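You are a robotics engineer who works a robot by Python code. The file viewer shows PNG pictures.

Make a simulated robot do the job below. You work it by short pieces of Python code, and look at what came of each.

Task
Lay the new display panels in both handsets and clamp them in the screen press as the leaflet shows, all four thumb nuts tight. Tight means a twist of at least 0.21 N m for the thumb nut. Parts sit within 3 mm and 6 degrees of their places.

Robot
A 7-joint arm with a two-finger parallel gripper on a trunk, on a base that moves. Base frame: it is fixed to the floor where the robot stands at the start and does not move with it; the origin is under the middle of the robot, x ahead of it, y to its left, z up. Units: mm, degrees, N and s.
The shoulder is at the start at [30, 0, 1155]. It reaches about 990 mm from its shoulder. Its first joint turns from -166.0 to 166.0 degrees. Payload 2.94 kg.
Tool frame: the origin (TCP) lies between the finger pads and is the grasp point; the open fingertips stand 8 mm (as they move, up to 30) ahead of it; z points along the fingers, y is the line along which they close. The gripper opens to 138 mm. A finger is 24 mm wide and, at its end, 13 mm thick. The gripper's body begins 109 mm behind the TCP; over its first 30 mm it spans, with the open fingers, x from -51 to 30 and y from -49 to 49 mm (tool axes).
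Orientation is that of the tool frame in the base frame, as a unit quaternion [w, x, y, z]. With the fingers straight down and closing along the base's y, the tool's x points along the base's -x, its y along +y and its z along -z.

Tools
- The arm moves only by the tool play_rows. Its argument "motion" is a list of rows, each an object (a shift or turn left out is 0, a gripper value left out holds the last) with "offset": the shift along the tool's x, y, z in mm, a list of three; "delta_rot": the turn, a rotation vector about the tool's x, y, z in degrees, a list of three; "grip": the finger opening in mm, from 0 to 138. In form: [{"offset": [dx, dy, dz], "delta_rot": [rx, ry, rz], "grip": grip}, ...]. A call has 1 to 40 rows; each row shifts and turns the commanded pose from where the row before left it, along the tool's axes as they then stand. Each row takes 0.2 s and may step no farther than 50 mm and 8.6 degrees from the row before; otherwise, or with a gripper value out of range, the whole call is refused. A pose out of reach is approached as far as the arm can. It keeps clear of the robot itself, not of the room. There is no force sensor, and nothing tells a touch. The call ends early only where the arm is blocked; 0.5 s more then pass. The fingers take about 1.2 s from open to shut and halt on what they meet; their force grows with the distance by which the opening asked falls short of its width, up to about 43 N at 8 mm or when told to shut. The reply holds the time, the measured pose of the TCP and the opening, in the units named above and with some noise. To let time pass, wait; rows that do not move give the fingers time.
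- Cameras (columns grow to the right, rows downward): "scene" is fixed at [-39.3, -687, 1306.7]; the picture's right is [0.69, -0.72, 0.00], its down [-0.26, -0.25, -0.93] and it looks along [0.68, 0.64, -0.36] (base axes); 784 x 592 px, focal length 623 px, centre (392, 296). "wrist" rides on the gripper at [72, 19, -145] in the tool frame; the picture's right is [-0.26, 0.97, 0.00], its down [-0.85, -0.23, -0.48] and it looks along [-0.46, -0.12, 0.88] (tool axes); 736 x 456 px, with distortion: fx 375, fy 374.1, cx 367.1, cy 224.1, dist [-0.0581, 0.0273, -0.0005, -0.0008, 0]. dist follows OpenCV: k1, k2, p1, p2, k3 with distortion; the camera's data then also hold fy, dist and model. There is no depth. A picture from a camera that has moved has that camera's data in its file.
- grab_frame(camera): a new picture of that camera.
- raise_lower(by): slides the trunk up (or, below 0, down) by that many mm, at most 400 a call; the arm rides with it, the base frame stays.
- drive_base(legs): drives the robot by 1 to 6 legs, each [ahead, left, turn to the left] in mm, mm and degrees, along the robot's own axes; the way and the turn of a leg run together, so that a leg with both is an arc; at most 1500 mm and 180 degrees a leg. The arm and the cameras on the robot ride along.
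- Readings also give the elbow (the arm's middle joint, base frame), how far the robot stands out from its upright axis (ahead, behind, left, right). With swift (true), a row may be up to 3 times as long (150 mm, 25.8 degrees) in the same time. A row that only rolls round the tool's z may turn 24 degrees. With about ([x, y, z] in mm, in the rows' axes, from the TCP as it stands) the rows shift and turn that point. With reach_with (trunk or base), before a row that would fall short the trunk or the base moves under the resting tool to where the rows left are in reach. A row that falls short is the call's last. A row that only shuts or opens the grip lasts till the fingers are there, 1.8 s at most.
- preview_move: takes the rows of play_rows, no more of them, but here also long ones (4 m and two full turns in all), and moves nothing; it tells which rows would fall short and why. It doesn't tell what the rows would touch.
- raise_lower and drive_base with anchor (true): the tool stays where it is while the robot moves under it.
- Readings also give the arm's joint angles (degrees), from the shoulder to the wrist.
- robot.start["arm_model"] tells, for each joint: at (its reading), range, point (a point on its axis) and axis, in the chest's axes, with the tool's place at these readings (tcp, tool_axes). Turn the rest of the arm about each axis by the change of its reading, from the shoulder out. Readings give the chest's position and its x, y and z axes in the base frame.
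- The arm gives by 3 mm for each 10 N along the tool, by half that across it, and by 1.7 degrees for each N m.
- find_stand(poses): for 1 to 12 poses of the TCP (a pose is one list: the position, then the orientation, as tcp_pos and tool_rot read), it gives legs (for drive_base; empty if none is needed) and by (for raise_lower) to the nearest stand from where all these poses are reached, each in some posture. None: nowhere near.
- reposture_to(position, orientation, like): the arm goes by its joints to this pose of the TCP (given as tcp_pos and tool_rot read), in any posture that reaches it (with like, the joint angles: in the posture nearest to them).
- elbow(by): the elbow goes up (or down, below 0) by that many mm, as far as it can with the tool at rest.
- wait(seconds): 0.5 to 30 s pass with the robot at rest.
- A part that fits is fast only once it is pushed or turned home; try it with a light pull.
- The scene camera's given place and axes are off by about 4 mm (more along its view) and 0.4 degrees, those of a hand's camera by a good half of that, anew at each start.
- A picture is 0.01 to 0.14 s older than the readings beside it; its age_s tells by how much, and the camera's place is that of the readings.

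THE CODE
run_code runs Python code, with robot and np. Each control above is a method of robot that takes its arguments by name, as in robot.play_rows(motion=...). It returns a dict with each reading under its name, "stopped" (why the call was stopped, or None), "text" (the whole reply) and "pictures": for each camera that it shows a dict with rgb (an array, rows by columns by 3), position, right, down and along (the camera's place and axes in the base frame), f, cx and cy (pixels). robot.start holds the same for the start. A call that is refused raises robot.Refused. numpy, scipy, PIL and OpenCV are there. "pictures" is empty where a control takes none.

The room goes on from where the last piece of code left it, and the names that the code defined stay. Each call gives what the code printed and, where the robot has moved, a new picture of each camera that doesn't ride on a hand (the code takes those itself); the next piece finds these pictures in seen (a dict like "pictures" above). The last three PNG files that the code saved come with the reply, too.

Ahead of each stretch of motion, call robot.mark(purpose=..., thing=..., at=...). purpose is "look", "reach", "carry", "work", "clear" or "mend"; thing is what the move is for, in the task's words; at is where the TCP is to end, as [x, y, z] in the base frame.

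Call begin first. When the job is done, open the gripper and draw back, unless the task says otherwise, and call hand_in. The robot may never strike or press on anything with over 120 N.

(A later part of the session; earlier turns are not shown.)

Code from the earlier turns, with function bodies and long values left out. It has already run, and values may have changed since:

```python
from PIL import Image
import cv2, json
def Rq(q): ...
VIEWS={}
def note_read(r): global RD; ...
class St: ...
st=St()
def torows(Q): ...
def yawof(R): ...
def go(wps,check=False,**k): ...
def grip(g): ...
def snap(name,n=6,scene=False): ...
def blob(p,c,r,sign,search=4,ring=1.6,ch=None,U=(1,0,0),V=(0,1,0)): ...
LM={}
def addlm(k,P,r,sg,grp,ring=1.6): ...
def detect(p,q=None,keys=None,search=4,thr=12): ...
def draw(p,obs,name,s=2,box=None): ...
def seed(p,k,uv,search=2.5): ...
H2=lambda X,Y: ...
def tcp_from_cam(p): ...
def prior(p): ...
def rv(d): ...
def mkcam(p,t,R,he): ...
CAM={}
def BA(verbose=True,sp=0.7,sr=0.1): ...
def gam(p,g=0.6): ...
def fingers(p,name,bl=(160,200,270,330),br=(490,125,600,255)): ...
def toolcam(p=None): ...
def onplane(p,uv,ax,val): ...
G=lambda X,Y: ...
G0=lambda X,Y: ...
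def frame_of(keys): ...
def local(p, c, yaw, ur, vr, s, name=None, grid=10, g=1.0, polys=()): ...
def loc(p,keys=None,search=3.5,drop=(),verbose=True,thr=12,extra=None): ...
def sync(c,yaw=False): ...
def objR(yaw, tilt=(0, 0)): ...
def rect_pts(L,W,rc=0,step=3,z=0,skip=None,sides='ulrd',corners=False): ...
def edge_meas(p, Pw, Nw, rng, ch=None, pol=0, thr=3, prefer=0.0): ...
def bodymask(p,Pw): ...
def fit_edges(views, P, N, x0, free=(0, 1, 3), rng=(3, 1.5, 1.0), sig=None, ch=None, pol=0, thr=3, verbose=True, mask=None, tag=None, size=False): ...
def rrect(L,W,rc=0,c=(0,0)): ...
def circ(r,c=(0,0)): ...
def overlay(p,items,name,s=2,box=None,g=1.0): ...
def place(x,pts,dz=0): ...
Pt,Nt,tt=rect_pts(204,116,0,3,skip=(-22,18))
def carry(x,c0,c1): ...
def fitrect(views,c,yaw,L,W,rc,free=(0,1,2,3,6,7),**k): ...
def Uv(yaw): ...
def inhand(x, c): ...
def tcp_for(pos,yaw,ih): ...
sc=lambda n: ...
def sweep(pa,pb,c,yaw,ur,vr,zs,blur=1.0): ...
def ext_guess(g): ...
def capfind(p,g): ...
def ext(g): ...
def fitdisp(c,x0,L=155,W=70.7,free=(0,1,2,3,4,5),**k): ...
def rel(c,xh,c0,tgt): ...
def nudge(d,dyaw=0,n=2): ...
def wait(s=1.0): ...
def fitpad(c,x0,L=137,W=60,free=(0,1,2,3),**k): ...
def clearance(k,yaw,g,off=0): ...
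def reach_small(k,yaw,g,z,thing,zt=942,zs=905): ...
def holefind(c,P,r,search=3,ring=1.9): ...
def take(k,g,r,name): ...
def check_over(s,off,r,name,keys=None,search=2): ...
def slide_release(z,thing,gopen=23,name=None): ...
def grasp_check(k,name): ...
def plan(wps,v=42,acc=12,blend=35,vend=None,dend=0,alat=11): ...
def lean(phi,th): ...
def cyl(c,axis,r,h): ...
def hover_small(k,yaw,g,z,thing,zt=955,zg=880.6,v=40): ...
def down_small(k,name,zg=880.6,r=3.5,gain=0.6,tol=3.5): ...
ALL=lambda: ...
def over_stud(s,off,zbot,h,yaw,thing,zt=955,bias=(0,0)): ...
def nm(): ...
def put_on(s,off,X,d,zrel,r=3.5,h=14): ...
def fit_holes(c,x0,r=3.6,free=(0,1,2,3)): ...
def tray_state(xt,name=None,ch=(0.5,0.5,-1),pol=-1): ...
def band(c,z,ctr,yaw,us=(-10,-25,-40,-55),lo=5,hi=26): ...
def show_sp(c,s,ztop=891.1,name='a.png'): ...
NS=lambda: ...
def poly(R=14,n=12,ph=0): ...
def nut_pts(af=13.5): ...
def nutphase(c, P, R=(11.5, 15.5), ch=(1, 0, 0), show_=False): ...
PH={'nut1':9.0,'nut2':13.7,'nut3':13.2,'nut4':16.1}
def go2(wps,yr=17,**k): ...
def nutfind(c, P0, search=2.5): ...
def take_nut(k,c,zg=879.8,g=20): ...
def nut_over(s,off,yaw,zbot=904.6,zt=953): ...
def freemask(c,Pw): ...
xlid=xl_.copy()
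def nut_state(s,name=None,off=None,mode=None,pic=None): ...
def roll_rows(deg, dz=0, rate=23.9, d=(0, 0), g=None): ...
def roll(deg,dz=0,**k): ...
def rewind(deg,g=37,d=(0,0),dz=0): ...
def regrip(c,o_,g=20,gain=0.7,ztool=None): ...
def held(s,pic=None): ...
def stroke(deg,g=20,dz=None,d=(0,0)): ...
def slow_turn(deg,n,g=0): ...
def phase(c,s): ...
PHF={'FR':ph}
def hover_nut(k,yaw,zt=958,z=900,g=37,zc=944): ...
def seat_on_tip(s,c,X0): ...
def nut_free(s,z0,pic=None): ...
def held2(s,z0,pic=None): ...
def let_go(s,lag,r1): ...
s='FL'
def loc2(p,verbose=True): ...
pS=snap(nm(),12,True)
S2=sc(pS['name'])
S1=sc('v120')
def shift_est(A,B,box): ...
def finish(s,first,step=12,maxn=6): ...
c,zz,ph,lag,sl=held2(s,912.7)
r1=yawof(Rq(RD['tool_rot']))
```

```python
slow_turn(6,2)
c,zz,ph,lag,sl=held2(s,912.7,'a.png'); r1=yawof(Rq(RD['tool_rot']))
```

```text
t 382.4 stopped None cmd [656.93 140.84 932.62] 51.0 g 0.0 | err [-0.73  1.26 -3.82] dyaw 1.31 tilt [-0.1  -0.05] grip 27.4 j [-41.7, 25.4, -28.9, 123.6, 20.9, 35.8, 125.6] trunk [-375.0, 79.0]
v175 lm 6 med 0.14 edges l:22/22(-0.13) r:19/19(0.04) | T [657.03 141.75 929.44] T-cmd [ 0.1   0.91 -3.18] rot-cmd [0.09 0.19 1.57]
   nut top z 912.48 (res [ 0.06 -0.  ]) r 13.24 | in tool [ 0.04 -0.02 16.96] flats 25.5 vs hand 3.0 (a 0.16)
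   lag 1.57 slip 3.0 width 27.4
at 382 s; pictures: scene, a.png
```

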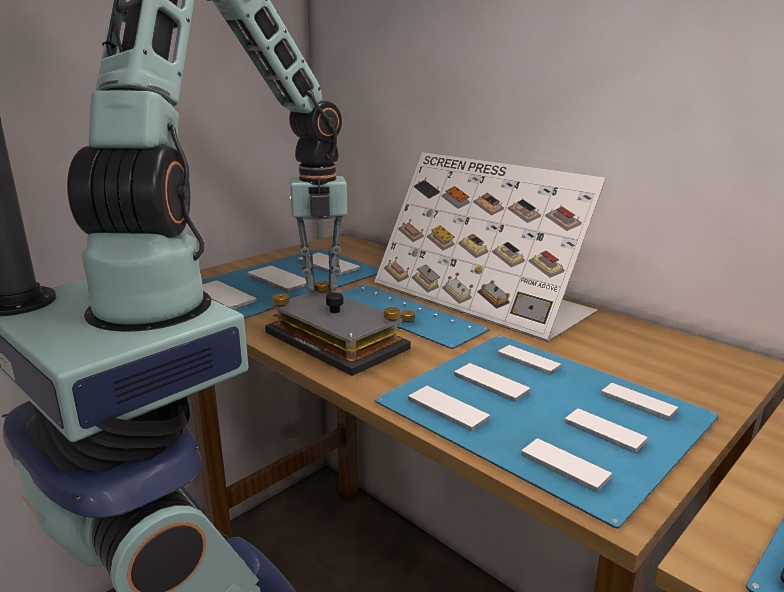

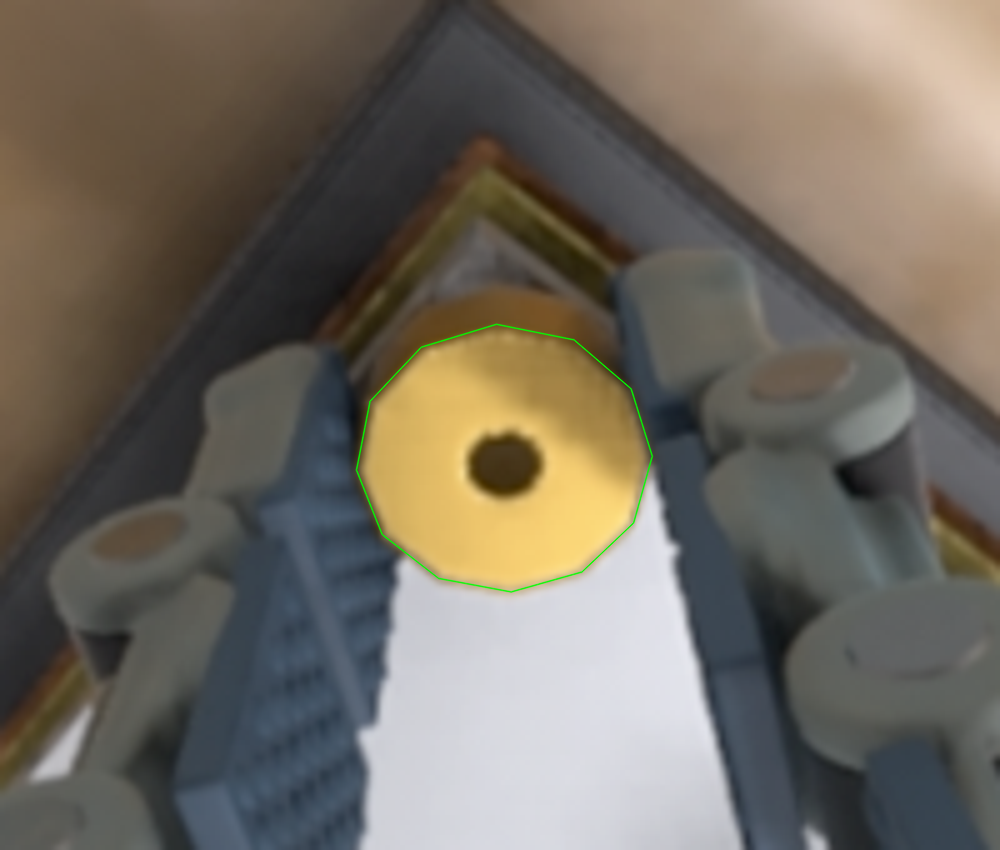

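```python
c=let_go(s,lag,r1)
print(c['T']-st.p, np.array(RD['tcp_pos'])-st.p)
```

```text
t 383.5 stopped None cmd [656.93 140.84 932.62] 51.0 g 37.0 | err [-0.73 -0.44 -3.12] dyaw 0.18 tilt [-0.15  0.05] grip 37.1 j [-42.0, 25.3, -29.3, 123.6, 21.0, 35.9, 126.5] trunk [-375.0, 79.0]
v176 lm 6 med 0.11 edges u:1/1(-0.17) l:24/24(-0.06) r:19/19(0.06) d:2/2(0.11) | T [656.37 141.07 930.38] T-cmd [-0.56  0.23 -2.24] rot-cmd [0.1  0.18 0.2 ]
   nut top z 912.65 (res [-0.1  0. ]) r 13.10 | in tool [ 0.98  0.07 17.72] flats 24.9 vs hand 3.7 (a 0.16)
spring-back: camera 1.37 readings 1.13
[-0.56  0.23 -2.24] [-0.73 -0.44 -3.12]
at 384 s; pictures: scene
```

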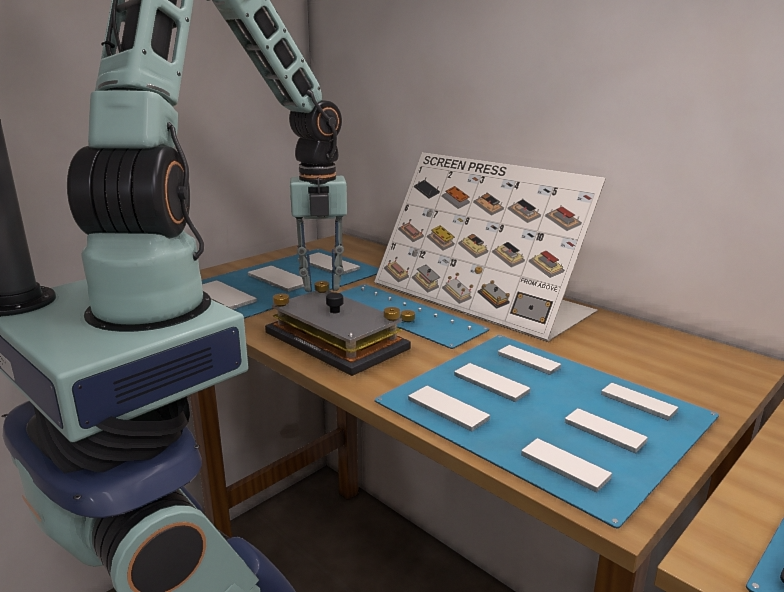

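```python
st.p=st.p+np.array([-0.2,0.7,-2.3])
k='nut3'
hover_nut(k,193.2,zt=960)
c=loc(snap(nm(),8),keys=NS()); cN1=c
P=LM[k]['P']; print(nutphase(c,P))
overlay(c,[(place([*P,0],poly(ph=PH[k])),(0,255,0))],'a.png',2)
```

```text
t 388.5 stopped None cmd [753.52  14.93 900.  ] 193.2 g 37.0 | err [ 0.68  1.67 -0.3 ] dyaw 0.47 tilt [0. 0.] grip 37.1 j [2.4, 35.2, 0.9, 107.5, -0.7, 37.4, -14.7] trunk [-375.0, 79.0]
v177 lm {'matNL': 0.04, 'matNR': 0.31, 'matFR': 0.09, 'matFL': 0.02, 'm2FR': 1.14, 'm3FL': 0.08, 'nut3': 0.35, 'peg1': 0.26, 'peg3': 0.13, 'peg5': 0.13, 'peg6': 0.16, 'peg0': 0.29, 'peg7': 0.18}
  T [755.08  15.65 899.42] T-cmd [ 1.56  0.72 -0.58] T-prior [ 0.84  0.1  -0.5 ] rot-cmd [-0.02 -0.    0.35]
(np.float64(13.727937201398449), np.float64(0.1943510190602861), array([13.71,  0.21,  0.13]))
at 389 s; pictures: scene, a.png
```

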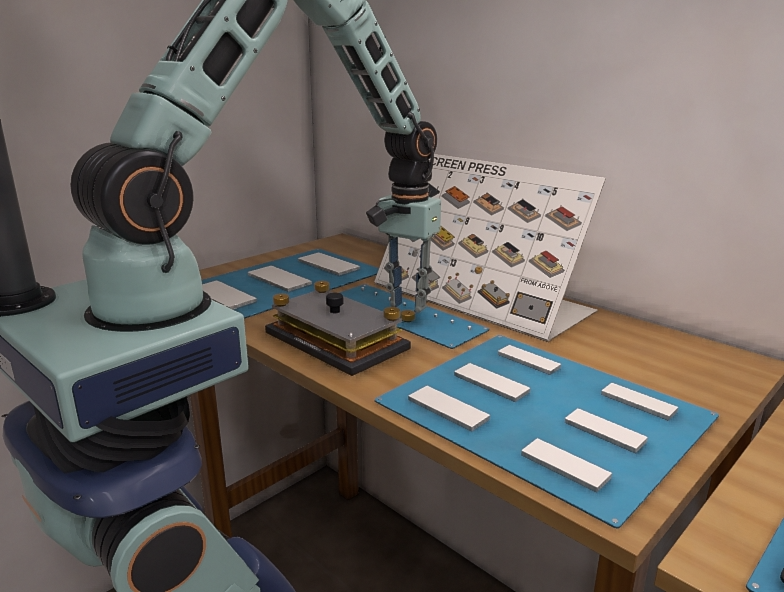

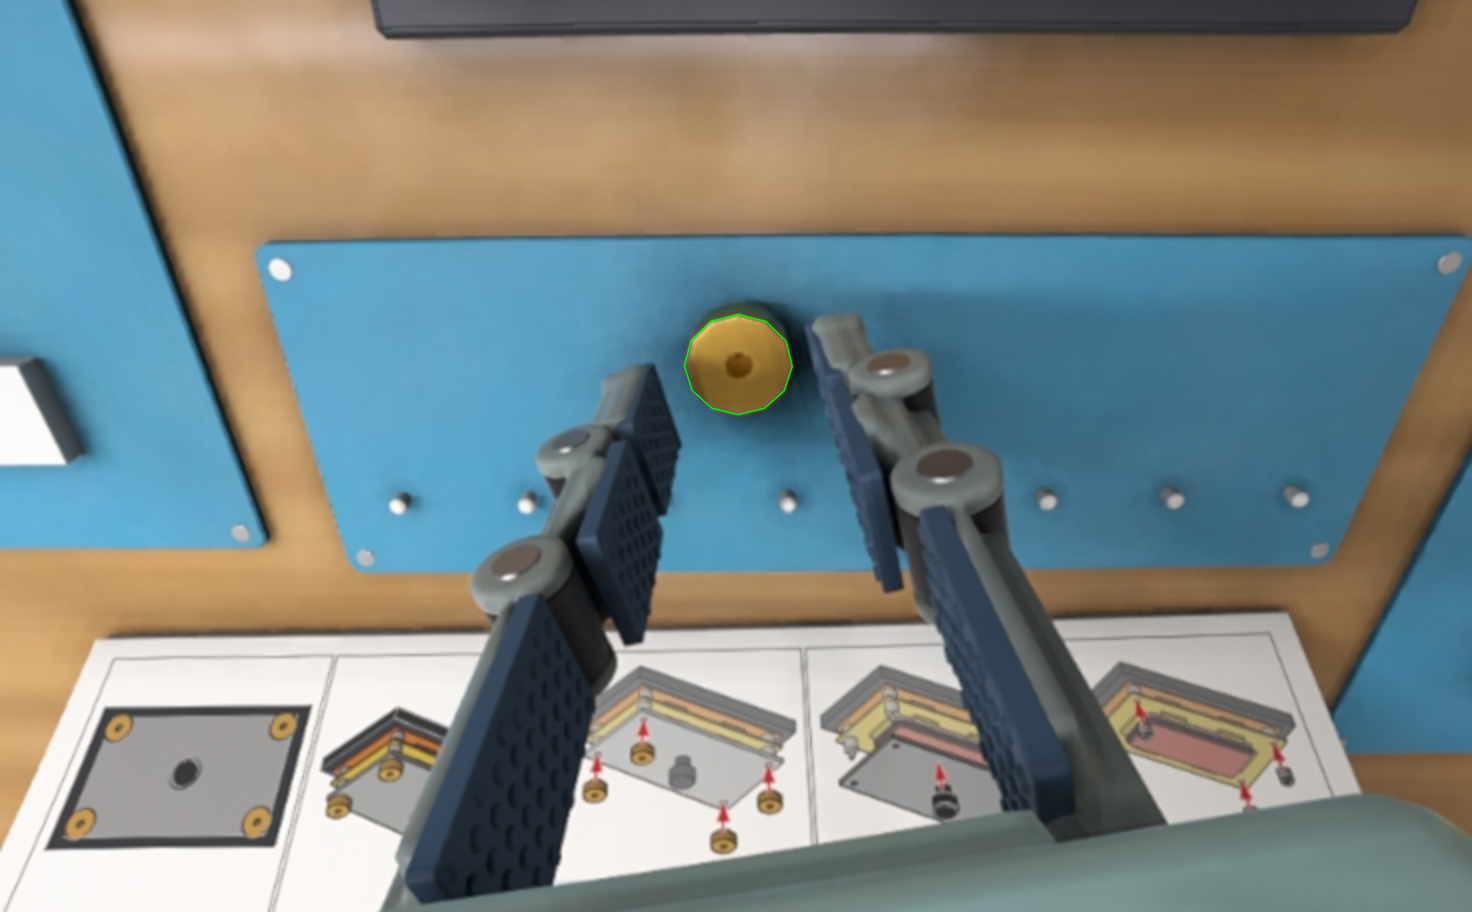

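```python
c,o1,o2=take_nut(k,cN1,zg=880.0); cN2=c
offN=np.array([o2[0],0,o2[2]]); print(offN); assert abs(offN[0])<1.5
s='NR'; y0=359.0
nut_over(s,offN,y0,zbot=904.4,zt=962)
c,X0=nut_state(s,pic='a.png'); cN3=c
it=[(place([*X0,0],poly(ph=st.yaw)),(0,255,0)),(place(xlid[:6],rrect(203.6,115.5,0.1)),(0,255,0))]
overlay(c,it,'b.png',2); print(RD['joints allow a turn about the tool\'s z of'])
```

```text
seen [-0.05 -0.01  0.  ] [0.22 0.13 0.  ] 13.603380521392326
t 389.7 stopped None cmd [752.72  14.58 880.  ] 193.2 g 34.0 | err [ 0.38  0.22 -1.7 ] dyaw 0.35 tilt [-0.11 -0.01] grip 34.4 j [2.5, 37.6, 0.9, 107.6, -0.8, 34.9, -14.7] trunk [-375.0, 79.0]
v178 lm {'matNR': 0.14, 'matFR': 0.06, 'matFL': 0.44, 'm2FR': 0.49, 'm3FL': 0.17, 'nut3': 0.51, 'peg1': 0.18, 'peg3': 0.23, 'peg6': 0.29, 'peg0': 0.05, 'peg7': 0.22}
  T [754.32  15.02 879.21] T-cmd [ 1.6   0.44 -0.79] T-prior [0.74 0.06 0.06] rot-cmd [-0.06  0.17  0.26]
before grip [ 0.5   0.18 17.45]
t 390.4 stopped None cmd [752.72  14.58 880.  ] 193.2 g 20.0 | err [ 0.38  0.02 -1.6 ] dyaw 0.35 tilt [-0.11 -0.01] grip 27.1 j [2.4, 37.5, 0.9, 107.7, -0.8, 34.9, -14.7] trunk [-375.0, 79.0]
v179 lm {'matNR': 0.29, 'matFR': 0.06, 'matFL': 0.32, 'm2FR': 0.39, 'm3FL': 0.02, 'peg1': 0.12, 'peg3': 0.31, 'peg5': 0.42, 'peg6': 0.17, 'peg0': 0.09, 'peg7': 0.07}
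  T [754.3   14.84 879.31] T-cmd [ 1.58  0.26 -0.69] T-prior [ 0.75 -0.04  0.09] rot-cmd [-0.08  0.19  0.26]
in tool: bore [ 0.46 -0.14 17.55] outline [ 0.35 -0.18 17.55] phase 13.982076630654866 0.5220501923486438 r 13.67810039410847
[ 0.35  0.   17.55]
t 396.3 stopped None cmd [561.22 -36.45 938.25] 359.0 g 20.0 | err [ 0.48 -0.65  1.45] dyaw 0.20 tilt [-0.11  0.  ] grip 27.1 j [68.8, 18.4, 60.1, 142.0, -30.7, 32.5, -162.5] trunk [-375.0, 79.0]
v180 lm 2 med 0.20 edges u:19/19(-0.15) l:20/20(0.05) r:15/15(0.01) d:35/35(-0.03) | T [562.28 -37.22 939.56] T-cmd [ 1.05 -0.77  1.31] rot-cmd [0.09 0.05 0.06]
   nut top [562.62 -37.2  922.01] need [-1.04  0.74] bore shift in tool [-0.69  0.18  0.  ] flats vs hand 0.7 (a 0.13, r 13.14)
[360.0, -40.0]
at 396 s; pictures: scene, a.png, b.png
```

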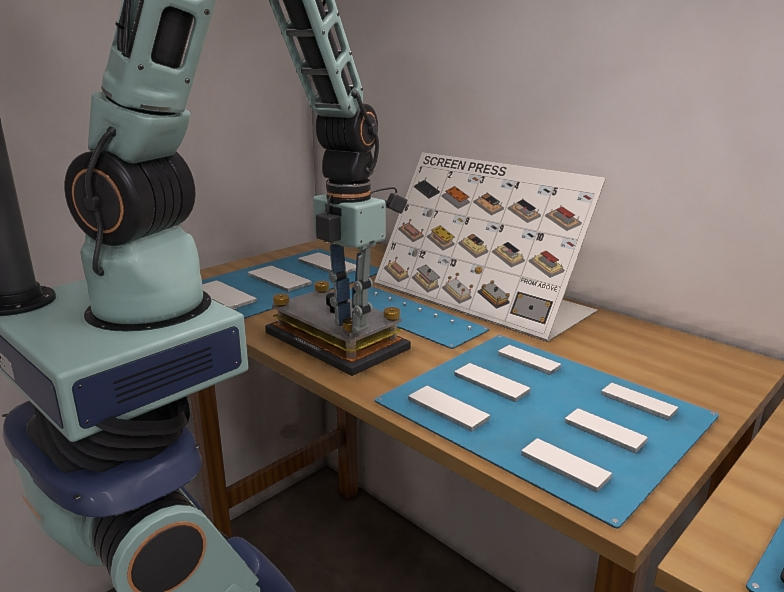

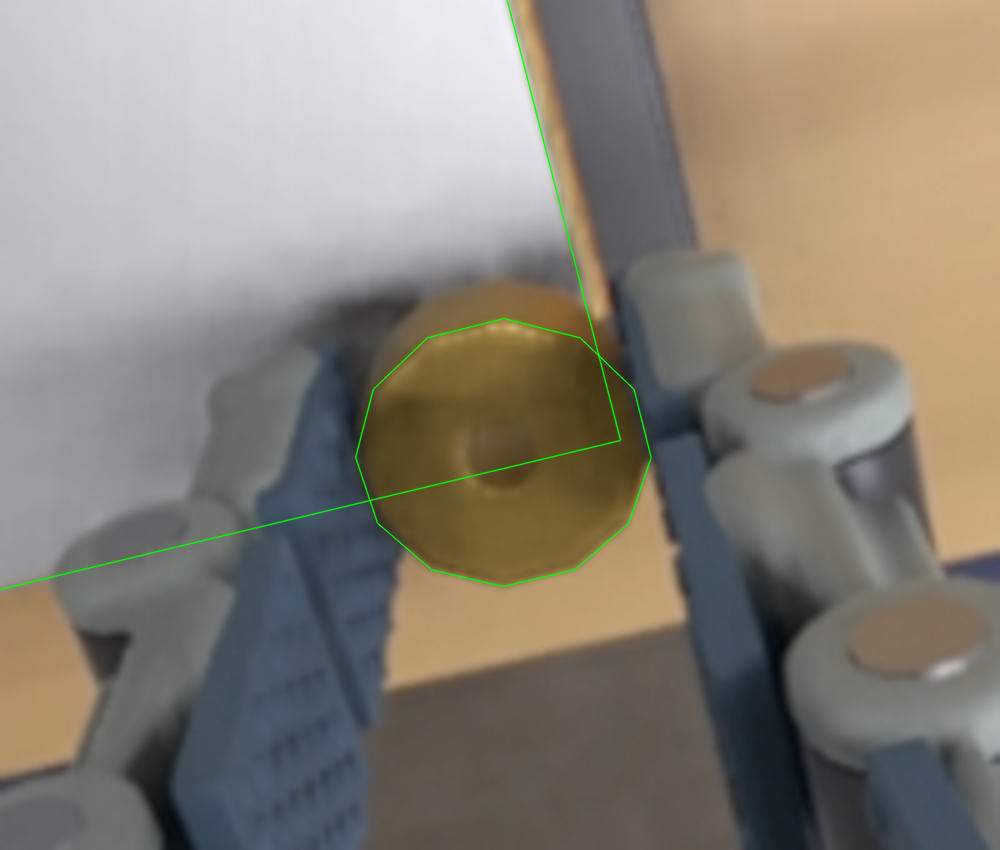

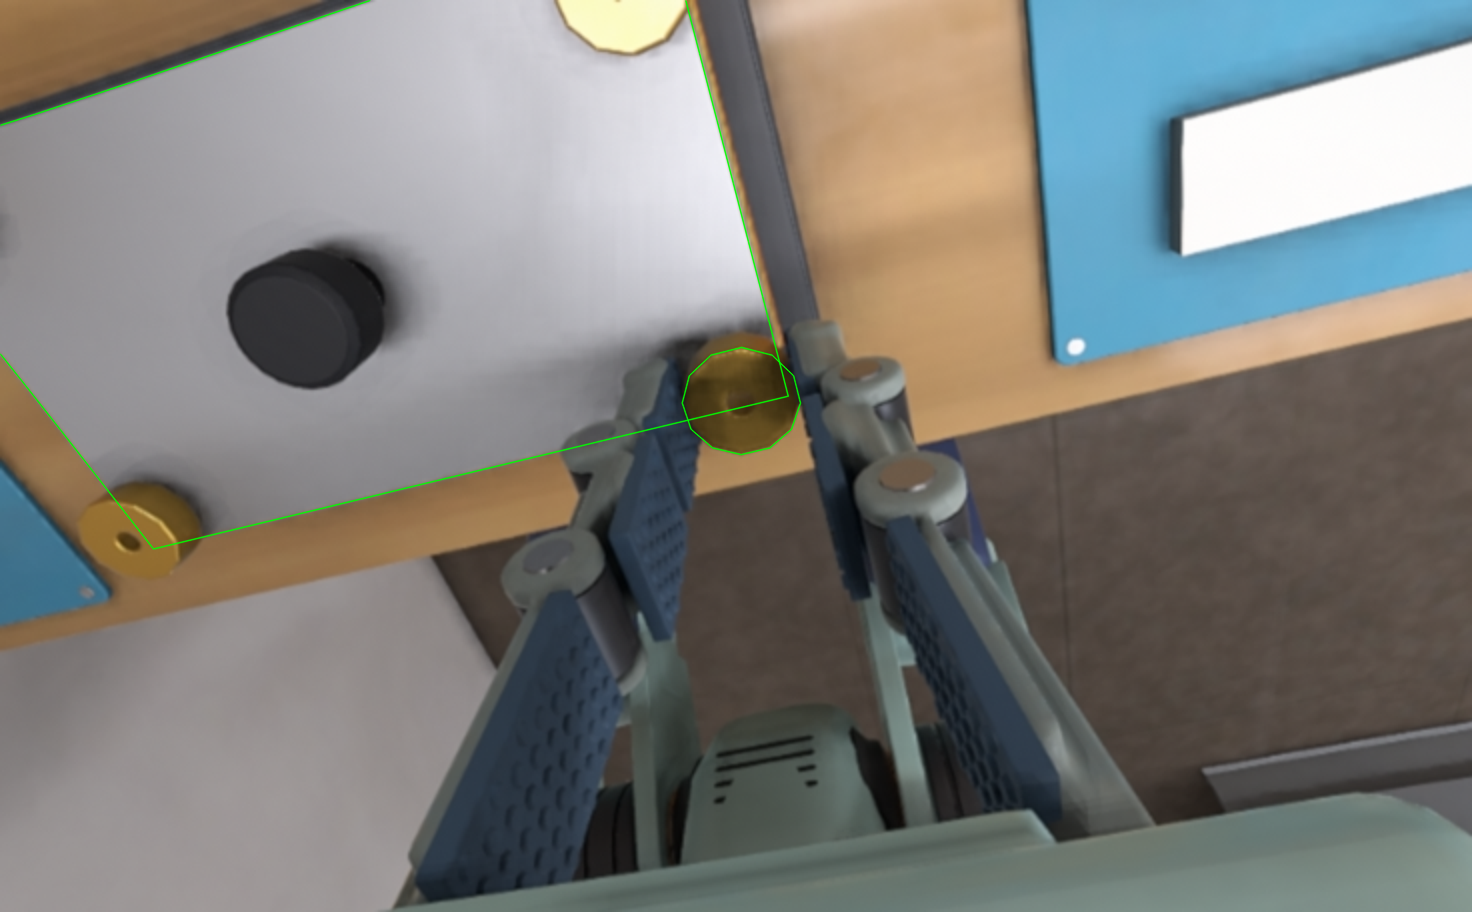

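```python
c,X0=seat_on_tip(s,c,X0)
print(LM['stNR']['P'], robot.preview_move(motion=torows(np.array(roll_rows(390,1.3))))['text'])
```

```text
t 396.9 stopped None cmd [560.58 -35.99 936.35] 359.0 g 20.0 | err [ 0.02 -0.71  0.75] dyaw 0.08 tilt [-0.11  0.  ] grip 27.1 j [69.3, 19.4, 61.0, 142.2, -32.8, 32.6, -160.3] trunk [-375.0, 79.0]
v181 lm 2 med 0.22 edges u:18/18(-0.14) l:20/20(0.01) r:14/14(0.01) d:35/35(-0.04) | T [561.55 -36.29 937.65] T-cmd [ 0.97 -0.3   1.31] rot-cmd [ 0.04  0.02 -0.01]
   nut top [561.9  -36.28 920.11] need [-0.32 -0.17] bore shift in tool [-0.8   0.26  0.  ] flats vs hand 1.1 (a 0.15, r 13.14)
t 397.6 stopped None cmd [560.42 -36.07 932.74] 359.0 g 20.0 | err [ 1.68 -2.13  1.86] dyaw 0.08 tilt [-0.11  0.  ] grip 27.1 j [70.8, 21.5, 62.9, 142.3, -36.6, 33.2, -156.8] trunk [-375.0, 79.0]
v182 lm 2 med 0.07 edges u:16/16(-0.09) l:20/20(0.05) r:11/11(0.03) d:34/34(-0.03) | T [561.19 -36.56 934.77] T-cmd [ 0.77 -0.49  2.03] rot-cmd [ 0.16  0.03 -0.01]
   nut top [561.53 -36.52 917.22] need [0.05 0.07] bore shift in tool [-1.02  0.29 -0.  ] flats vs hand -0.4 (a 0.09, r 13.09)
[561.58 -36.46 902.57] every row is in reach
at 398 s; pictures: scene, a.png
```

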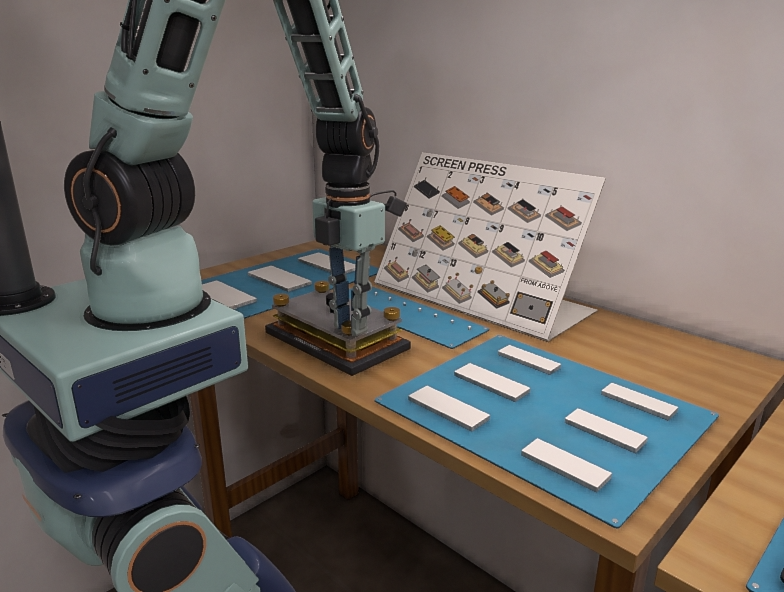

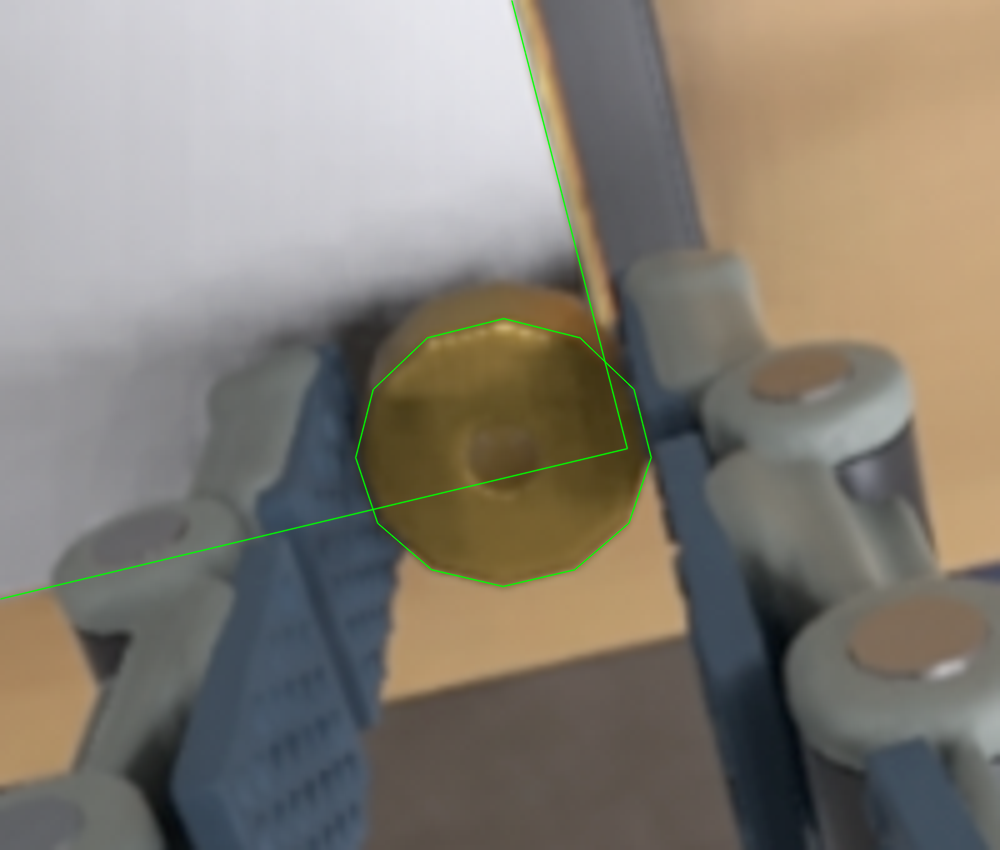

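```python
robot.mark(purpose='work',thing='thumb nut',at=[561.6,-36.5,930.3])
roll(390,1.2)
c,X0=nut_state(s,pic='a.png'); print(RD['joints allow a turn about the tool\'s z of'])
assert X0[2]<916.9
rewind(390,d=(0.4,0))
c,zz,ph,o_=nut_free(s,916.2,'b.png')
```

```text
t 402.0 stopped None cmd [560.42 -36.07 931.54] -31.0 g 20.0 | err [ 0.58 -0.13  1.56] dyaw 0.40 tilt [0.09 0.33] grip 27.1 j [-30.8, 15.5, -47.2, 142.3, 24.2, 29.3, 173.8] trunk [-375.0, 79.0]
v183 lm 2 med 0.14 edges u:30/30(0.02) l:5/5(-0.32) r:36/38(-0.00) d:36/36(0.04) | T [561.35 -36.34 933.77] T-cmd [ 0.93 -0.27  2.23] rot-cmd [ 0.32 -0.1   0.44]
   nut top [561.69 -36.43 916.22] need [-0.11 -0.03] bore shift in tool [-0.35  0.3  -0.  ] flats vs hand -0.4 (a 0.15, r 13.88)
[40.0, -360.0]
t 406.5 stopped None cmd [560.82 -36.07 931.54] 359.0 g 37.0 | err [ 1.28 -0.73 -2.44] dyaw 0.20 tilt [ 0. -0.] grip 37.1 j [51.5, 14.7, 40.9, 142.5, -20.7, 27.8, -172.5] trunk [-375.0, 79.0]
v184 lm 2 med 0.14 edges u:14/14(-0.12) l:20/20(-0.02) r:10/10(0.03) d:34/34(-0.04) | T [561.76 -36.19 930.76] T-cmd [ 0.94 -0.11 -0.78] rot-cmd [ 0.14 -0.16  0.29]
   nut top z 915.21 (res [ 0.01 -0.  ]) r 12.97 | in tool [-0.22  0.31 15.55] flats 29.7 vs hand 0.4 (a 0.22)
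at 406 s; pictures: scene, a.png, b.png
```

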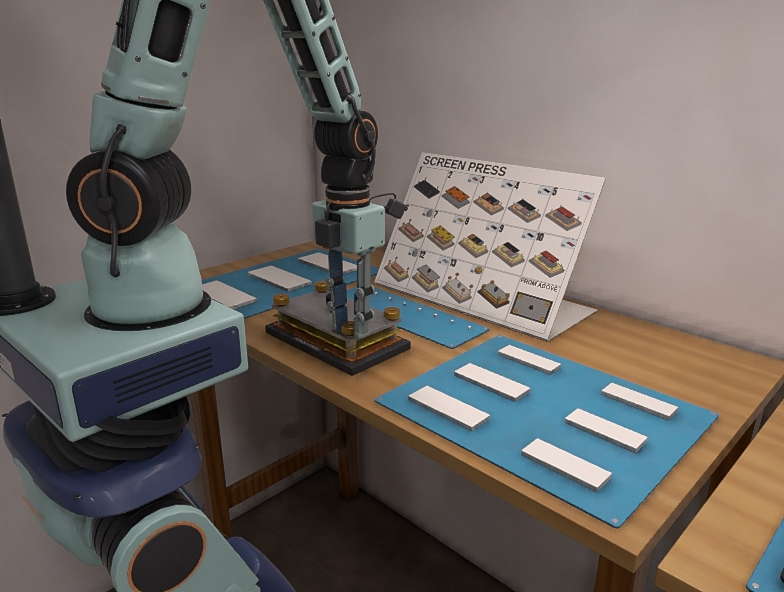

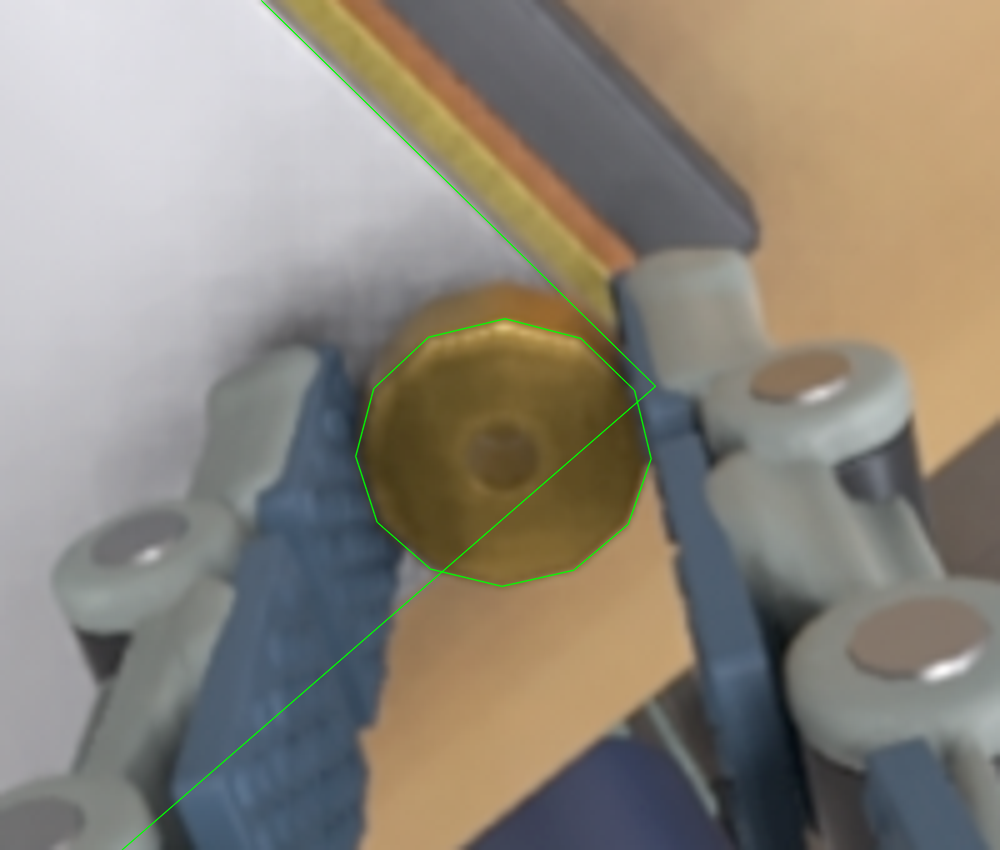

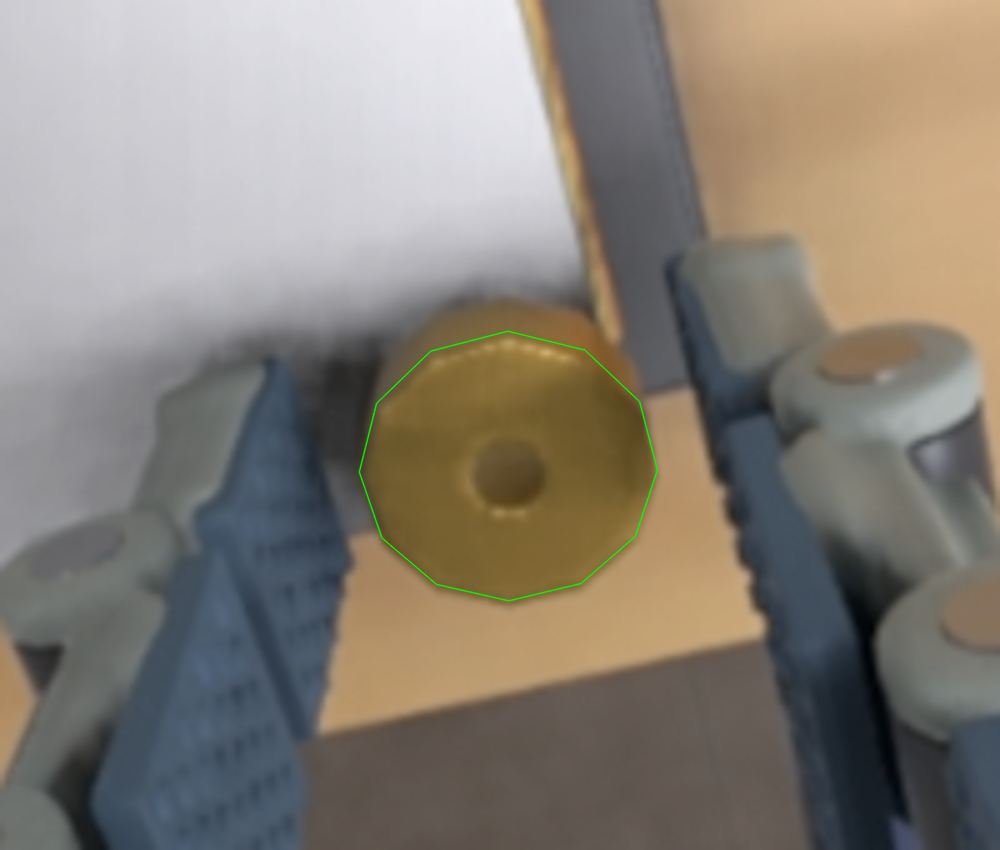

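```python
stroke(375); c,zz,ph,lag,sl=held2(s,915.1); assert abs(sl)<3.5 and RD['grip_width']<27.8
rewind(360,dz=-1.3); c,zz,ph,o_=nut_free(s,915.1); assert np.hypot(*o_[:2])<1.6 and c['T'][2]>928.5
stroke(375); c,zz,ph,lag,sl=held2(s,914.1); assert abs(sl)<3.5 and RD['grip_width']<27.8
rewind(390,dz=-float(np.clip(931.3-c['T'][2],0,2))); c,zz,ph,o_=nut_free(s,914.1,'a.png')
```

```text
t 411.1 stopped None cmd [560.82 -36.07 930.5 ] -16.0 g 20.0 | err [ 0.68 -1.83 -1.9 ] dyaw 0.13 tilt [ 0.11 -0.02] grip 27.4 j [-19.4, 13.8, -34.6, 142.6, 17.3, 27.0, 165.8] trunk [-375.0, 79.0]
v185 lm 2 med 0.15 edges u:30/30(-0.05) l:19/19(-0.01) r:32/32(-0.01) d:35/35(0.00) | T [561.38 -36.39 929.65] T-cmd [ 0.57 -0.31 -0.85] rot-cmd [ 0.04 -0.19  0.16]
   nut top z 914.01 (res [ 0.29 -0.  ]) r 12.99 | in tool [ 0.16  0.04 15.64] flats 14.4 vs hand 0.3 (a 0.14)
   lag 0.16 slip 0.3 width 27.4
t 415.3 stopped None cmd [560.82 -36.07 931.8 ] 344.0 g 37.0 | err [-0.22 -0.93 -0.6 ] dyaw 0.71 tilt [-0.11  0.02] grip 37.1 j [49.8, 14.3, 39.0, 142.6, -19.6, 27.7, -159.0] trunk [-375.0, 79.0]
v186 lm 2 med 0.31 edges u:30/31(-0.05) l:18/18(-0.01) r:31/31(0.00) d:35/35(-0.01) | T [560.57 -36.34 930.63] T-cmd [-0.25 -0.27 -1.17] rot-cmd [ 0.02 -0.03  0.84]
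   nut top z 913.83 (res [ 0.33 -0.  ]) r 13.06 | in tool [ 0.99 -0.15 16.8 ] flats 14.7 vs hand -0.2 (a 0.15)
t 420.0 stopped None cmd [560.82 -36.07 930.76] -31.0 g 20.0 | err [ 0.88  0.07 -0.76] dyaw 0.26 tilt [-0.44  0.12] grip 27.2 j [-31.0, 16.5, -47.4, 142.3, 25.7, 29.1, 172.6] trunk [-375.0, 79.0]
v187 lm 2 med 0.11 edges u:30/30(0.02) l:5/6(-0.34) r:36/37(-0.00) d:35/35(0.01) | T [561.11 -36.03 929.62] T-cmd [ 0.29  0.04 -1.14] rot-cmd [0.24 0.3  0.2 ]
   nut top z 915.03 (res [-0.87  0.02]) r 13.84 | in tool [ 0.71  0.14 14.59] flats 29.0 vs hand -0.2 (a 0.14)
   lag 0.20 slip -0.2 width 27.2
t 424.5 stopped None cmd [560.82 -36.07 932.44] 359.0 g 37.0 | err [ 1.68  0.27 -2.84] dyaw 0.77 tilt [-0.   -0.23] grip 37.3 j [50.9, 14.9, 40.6, 142.3, -21.3, 28.0, -172.0] trunk [-375.0, 79.0]
v188 lm 2 med 0.07 edges u:13/13(-0.05) l:20/20(0.03) r:10/10(0.06) d:33/33(-0.02) | T [562.38 -36.45 930.28] T-cmd [ 1.56 -0.37 -2.16] rot-cmd [-0.13 -0.03  0.68]
   nut top z 913.03 (res [-2.08  0.05]) r 13.53 | in tool [-0.81 -0.03 17.25] flats 0.8 vs hand 1.1 (a 0.17)
at 424 s; pictures: scene, a.png
```

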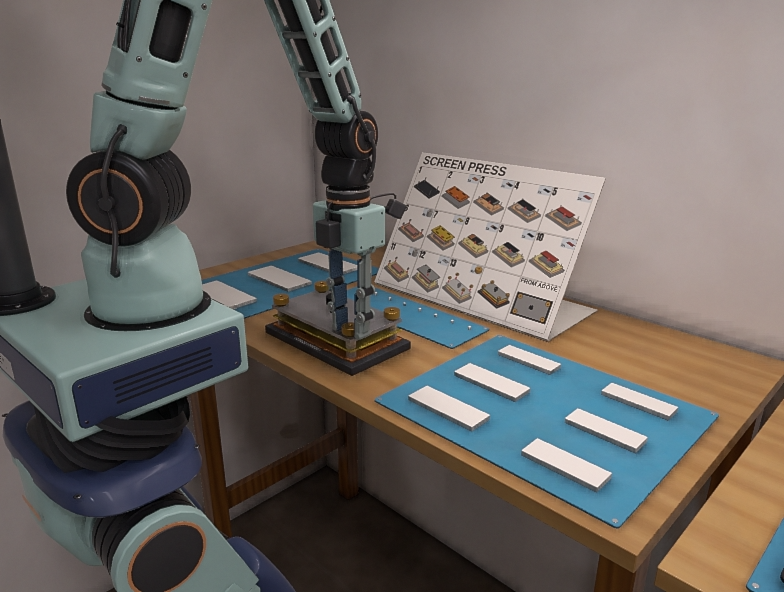

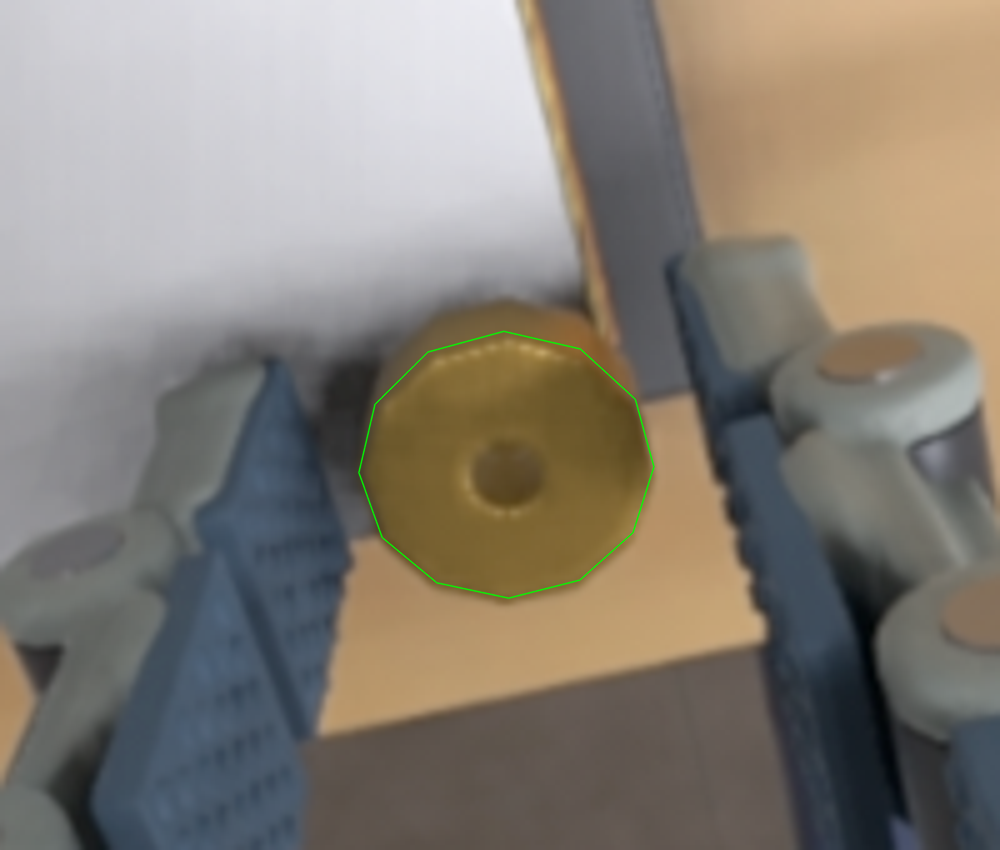

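```python
robot.mark(purpose='work',thing='thumb nut',at=[561.6,-36.5,929.4])
stroke(322,g=0,dz=0.7)
c,zz,ph,lag,sl=held2(s,912.7,'a.png'); tot=322
for i in range(5):
    if (sl>2.6 and lag>1.0) or abs(sl)>4.5 or RD['grip_width']>27.75: break
    st_=14 if sl<1.2 else 7
    slow_turn(st_,3); tot+=st_
    c,zz,ph,lag,sl=held2(s,912.7,'a.png')
print('turned',tot); r1=yawof(Rq(RD['tool_rot']))
```

```text
t 428.5 stopped None cmd [560.82 -36.07 931.74] 37.0 g 0.0 | err [ 1.18 -0.13 -3.24] dyaw 0.56 tilt [0.11 0.4 ] grip 26.9 j [-8.0, 12.4, -22.5, 142.5, 11.4, 26.3, 118.2] trunk [-375.0, 79.0]
v189 lm 0 med 0.00 edges l:32/32(0.01) d:25/25(0.00) | T [562.32 -35.79 929.82] T-cmd [ 1.5   0.28 -1.92] rot-cmd [ 0.35 -0.13  0.46]
   nut top z 912.93 (res [ 0.26 -0.  ]) r 13.35 | in tool [-1.08  0.14 16.88] flats 7.6 vs hand 0.2 (a 0.18)
   lag 0.46 slip 0.2 width 26.9
t 429.4 stopped None cmd [560.82 -36.07 931.74] 23.0 g 0.0 | err [ 1.08 -0.53 -3.24] dyaw 0.90 tilt [0.06 0.25] grip 27.0 j [-10.7, 12.7, -25.5, 142.5, 12.8, 26.5, 130.4] trunk [-375.0, 79.0]
v190 lm 1 med 0.24 edges l:30/30(0.02) d:28/28(0.01) | T [562.01 -36.22 929.51] T-cmd [ 1.19 -0.15 -2.23] rot-cmd [ 0.3  -0.15  0.89]
   nut top z 912.79 (res [ 0.08 -0.  ]) r 13.30 | in tool [-0.56  0.1  16.71] flats 26.1 vs hand 2.2 (a 0.17)
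   lag 0.89 slip 2.2 width 27.0
t 430.2 stopped None cmd [560.82 -36.07 931.74] 16.0 g 0.0 | err [ 0.78 -0.63 -3.24] dyaw 1.36 tilt [0.1  0.13] grip 27.6 j [-12.3, 12.8, -27.0, 142.5, 13.3, 26.6, 136.4] trunk [-375.0, 79.0]
v191 lm 1 med 0.25 edges l:29/29(0.01) d:29/29(-0.01) | T [561.76 -36.34 929.65] T-cmd [ 0.94 -0.27 -2.09] rot-cmd [ 0.19 -0.12  1.4 ]
   nut top z 912.74 (res [ 0.17 -0.  ]) r 13.28 | in tool [-0.26  0.1  16.91] flats 22.1 vs hand 4.7 (a 0.15)
   lag 1.40 slip 4.7 width 27.6
turned 343
at 430 s; pictures: scene, a.png
```

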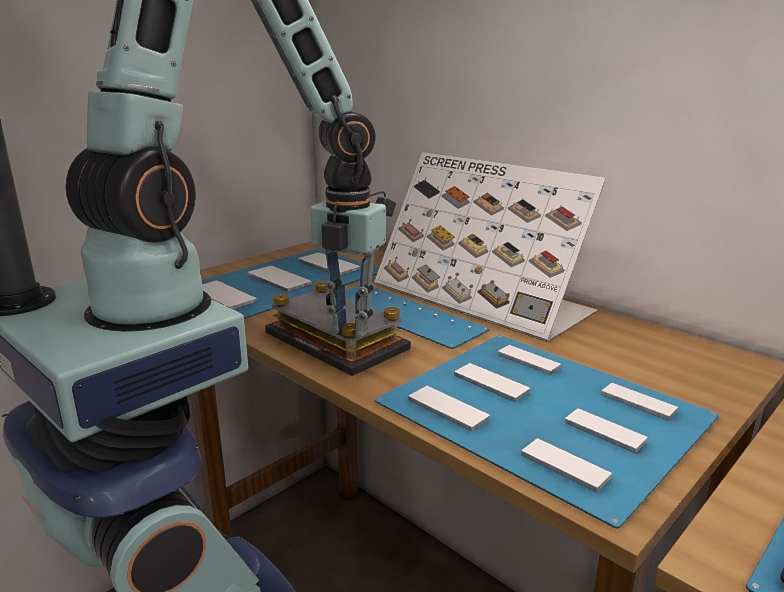

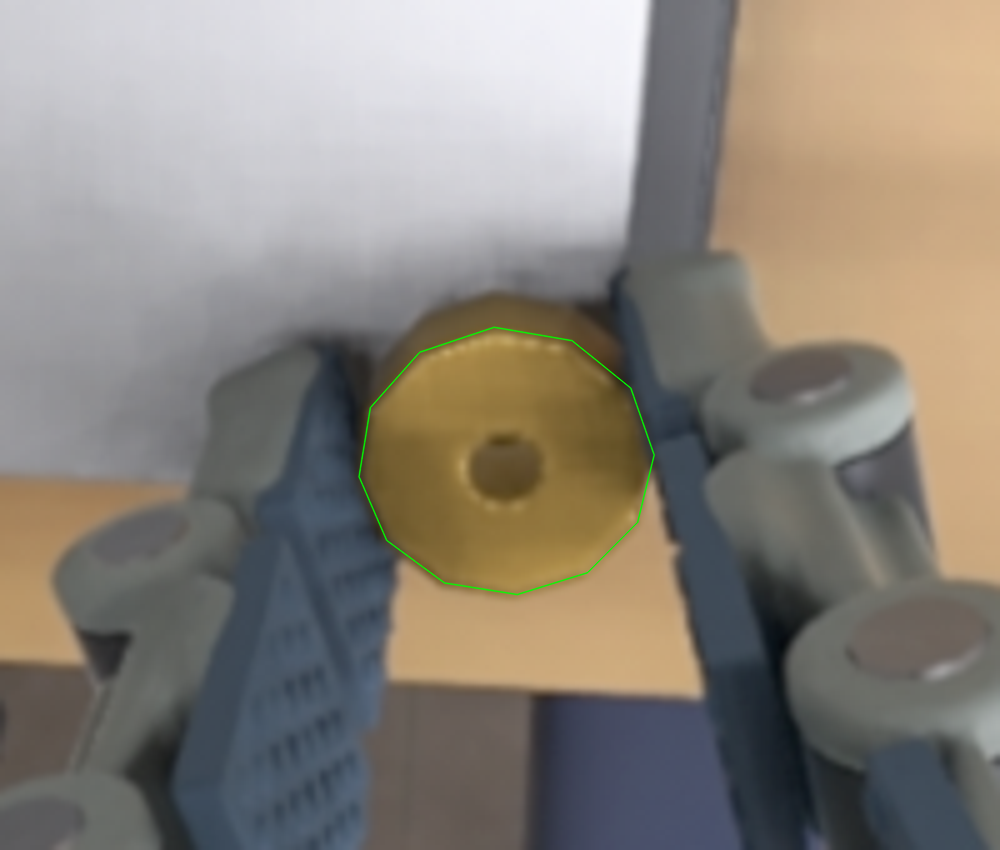

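```python
c=let_go(s,lag,r1)
p=st.p.copy(); tg=[560,0,1070]
robot.mark(purpose='clear',thing='thumb nut',at=tg)
go([dict(p=[p[0],p[1],975],b=25),dict(p=tg,yaw=16,g=60)],check=True,v=35,acc=10)
pF=snap(nm(),10,True); c=loc2(pF)
for q in ('FR','NL','FL','NR'):
    S=LM['st'+q]['P']; X=np.array([S[0],S[1],912.7])
    if freemask(c,X[None])[0]:
        ph,a,x=nutphase(c,X); print(q,'centre off',x[1:3],'r %.2f'%x[0],'flats %.1f (was %.1f) a %.2f'%(ph,PHF[q],a))
it=[(place([*LM['st'+q]['P'][:2],912.7,0],poly(ph=PHF[q])),(0,255,0)) for q in PHF]
overlay(c,it,'a.png',2)
overlay(sc(pF['name']),[],'b.png',8,box=(255,275,425,385),g=0.7)
```

```text
t 431.1 stopped None cmd [560.82 -36.07 931.74] 16.0 g 37.0 | err [-0.12 -0.43 -3.64] dyaw 0.32 tilt [0.08 0.24] grip 37.1 j [-12.4, 12.8, -27.3, 142.6, 13.4, 26.6, 137.3] trunk [-375.0, 79.0]
v192 lm 1 med 0.11 edges l:29/29(0.06) d:30/30(0.01) | T [561.14 -36.83 929.4 ] T-cmd [ 0.32 -0.76 -2.34] rot-cmd [ 0.22 -0.08  0.27]
   nut top z 912.60 (res [-0.15  0.  ]) r 13.14 | in tool [ 0.49 -0.19 16.8 ] flats 22.1 vs hand 5.9 (a 0.16)
spring-back: camera 1.13 readings 1.04
t 436.1 stopped None cmd [ 560.    0. 1070.] 16.0 g 60.0 | err [ 1.9 -1.1 -3.4] dyaw 0.21 tilt [0.23 0.03] grip 59.4 j [86.8, -29.5, 65.0, 134.7, 30.5, 62.1, 123.3] trunk [-375.0, 79.0]
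v193 lm 2 med 0.10 edges u:32/32(-0.01) l:39/39(-0.02) d:33/33(0.01) | T [ 561.1    -0.33 1068.03] T-cmd [ 1.1  -0.33 -1.97] rot-cmd [ 0.07 -0.29  0.27]
NL centre off [-0.01 -0.07] r 13.38 flats 0.5 (was 0.8) a 0.16
NR centre off [0.11 0.04] r 13.31 flats 21.3 (was 22.1) a 0.17
at 436 s; pictures: scene, a.png, b.png
```

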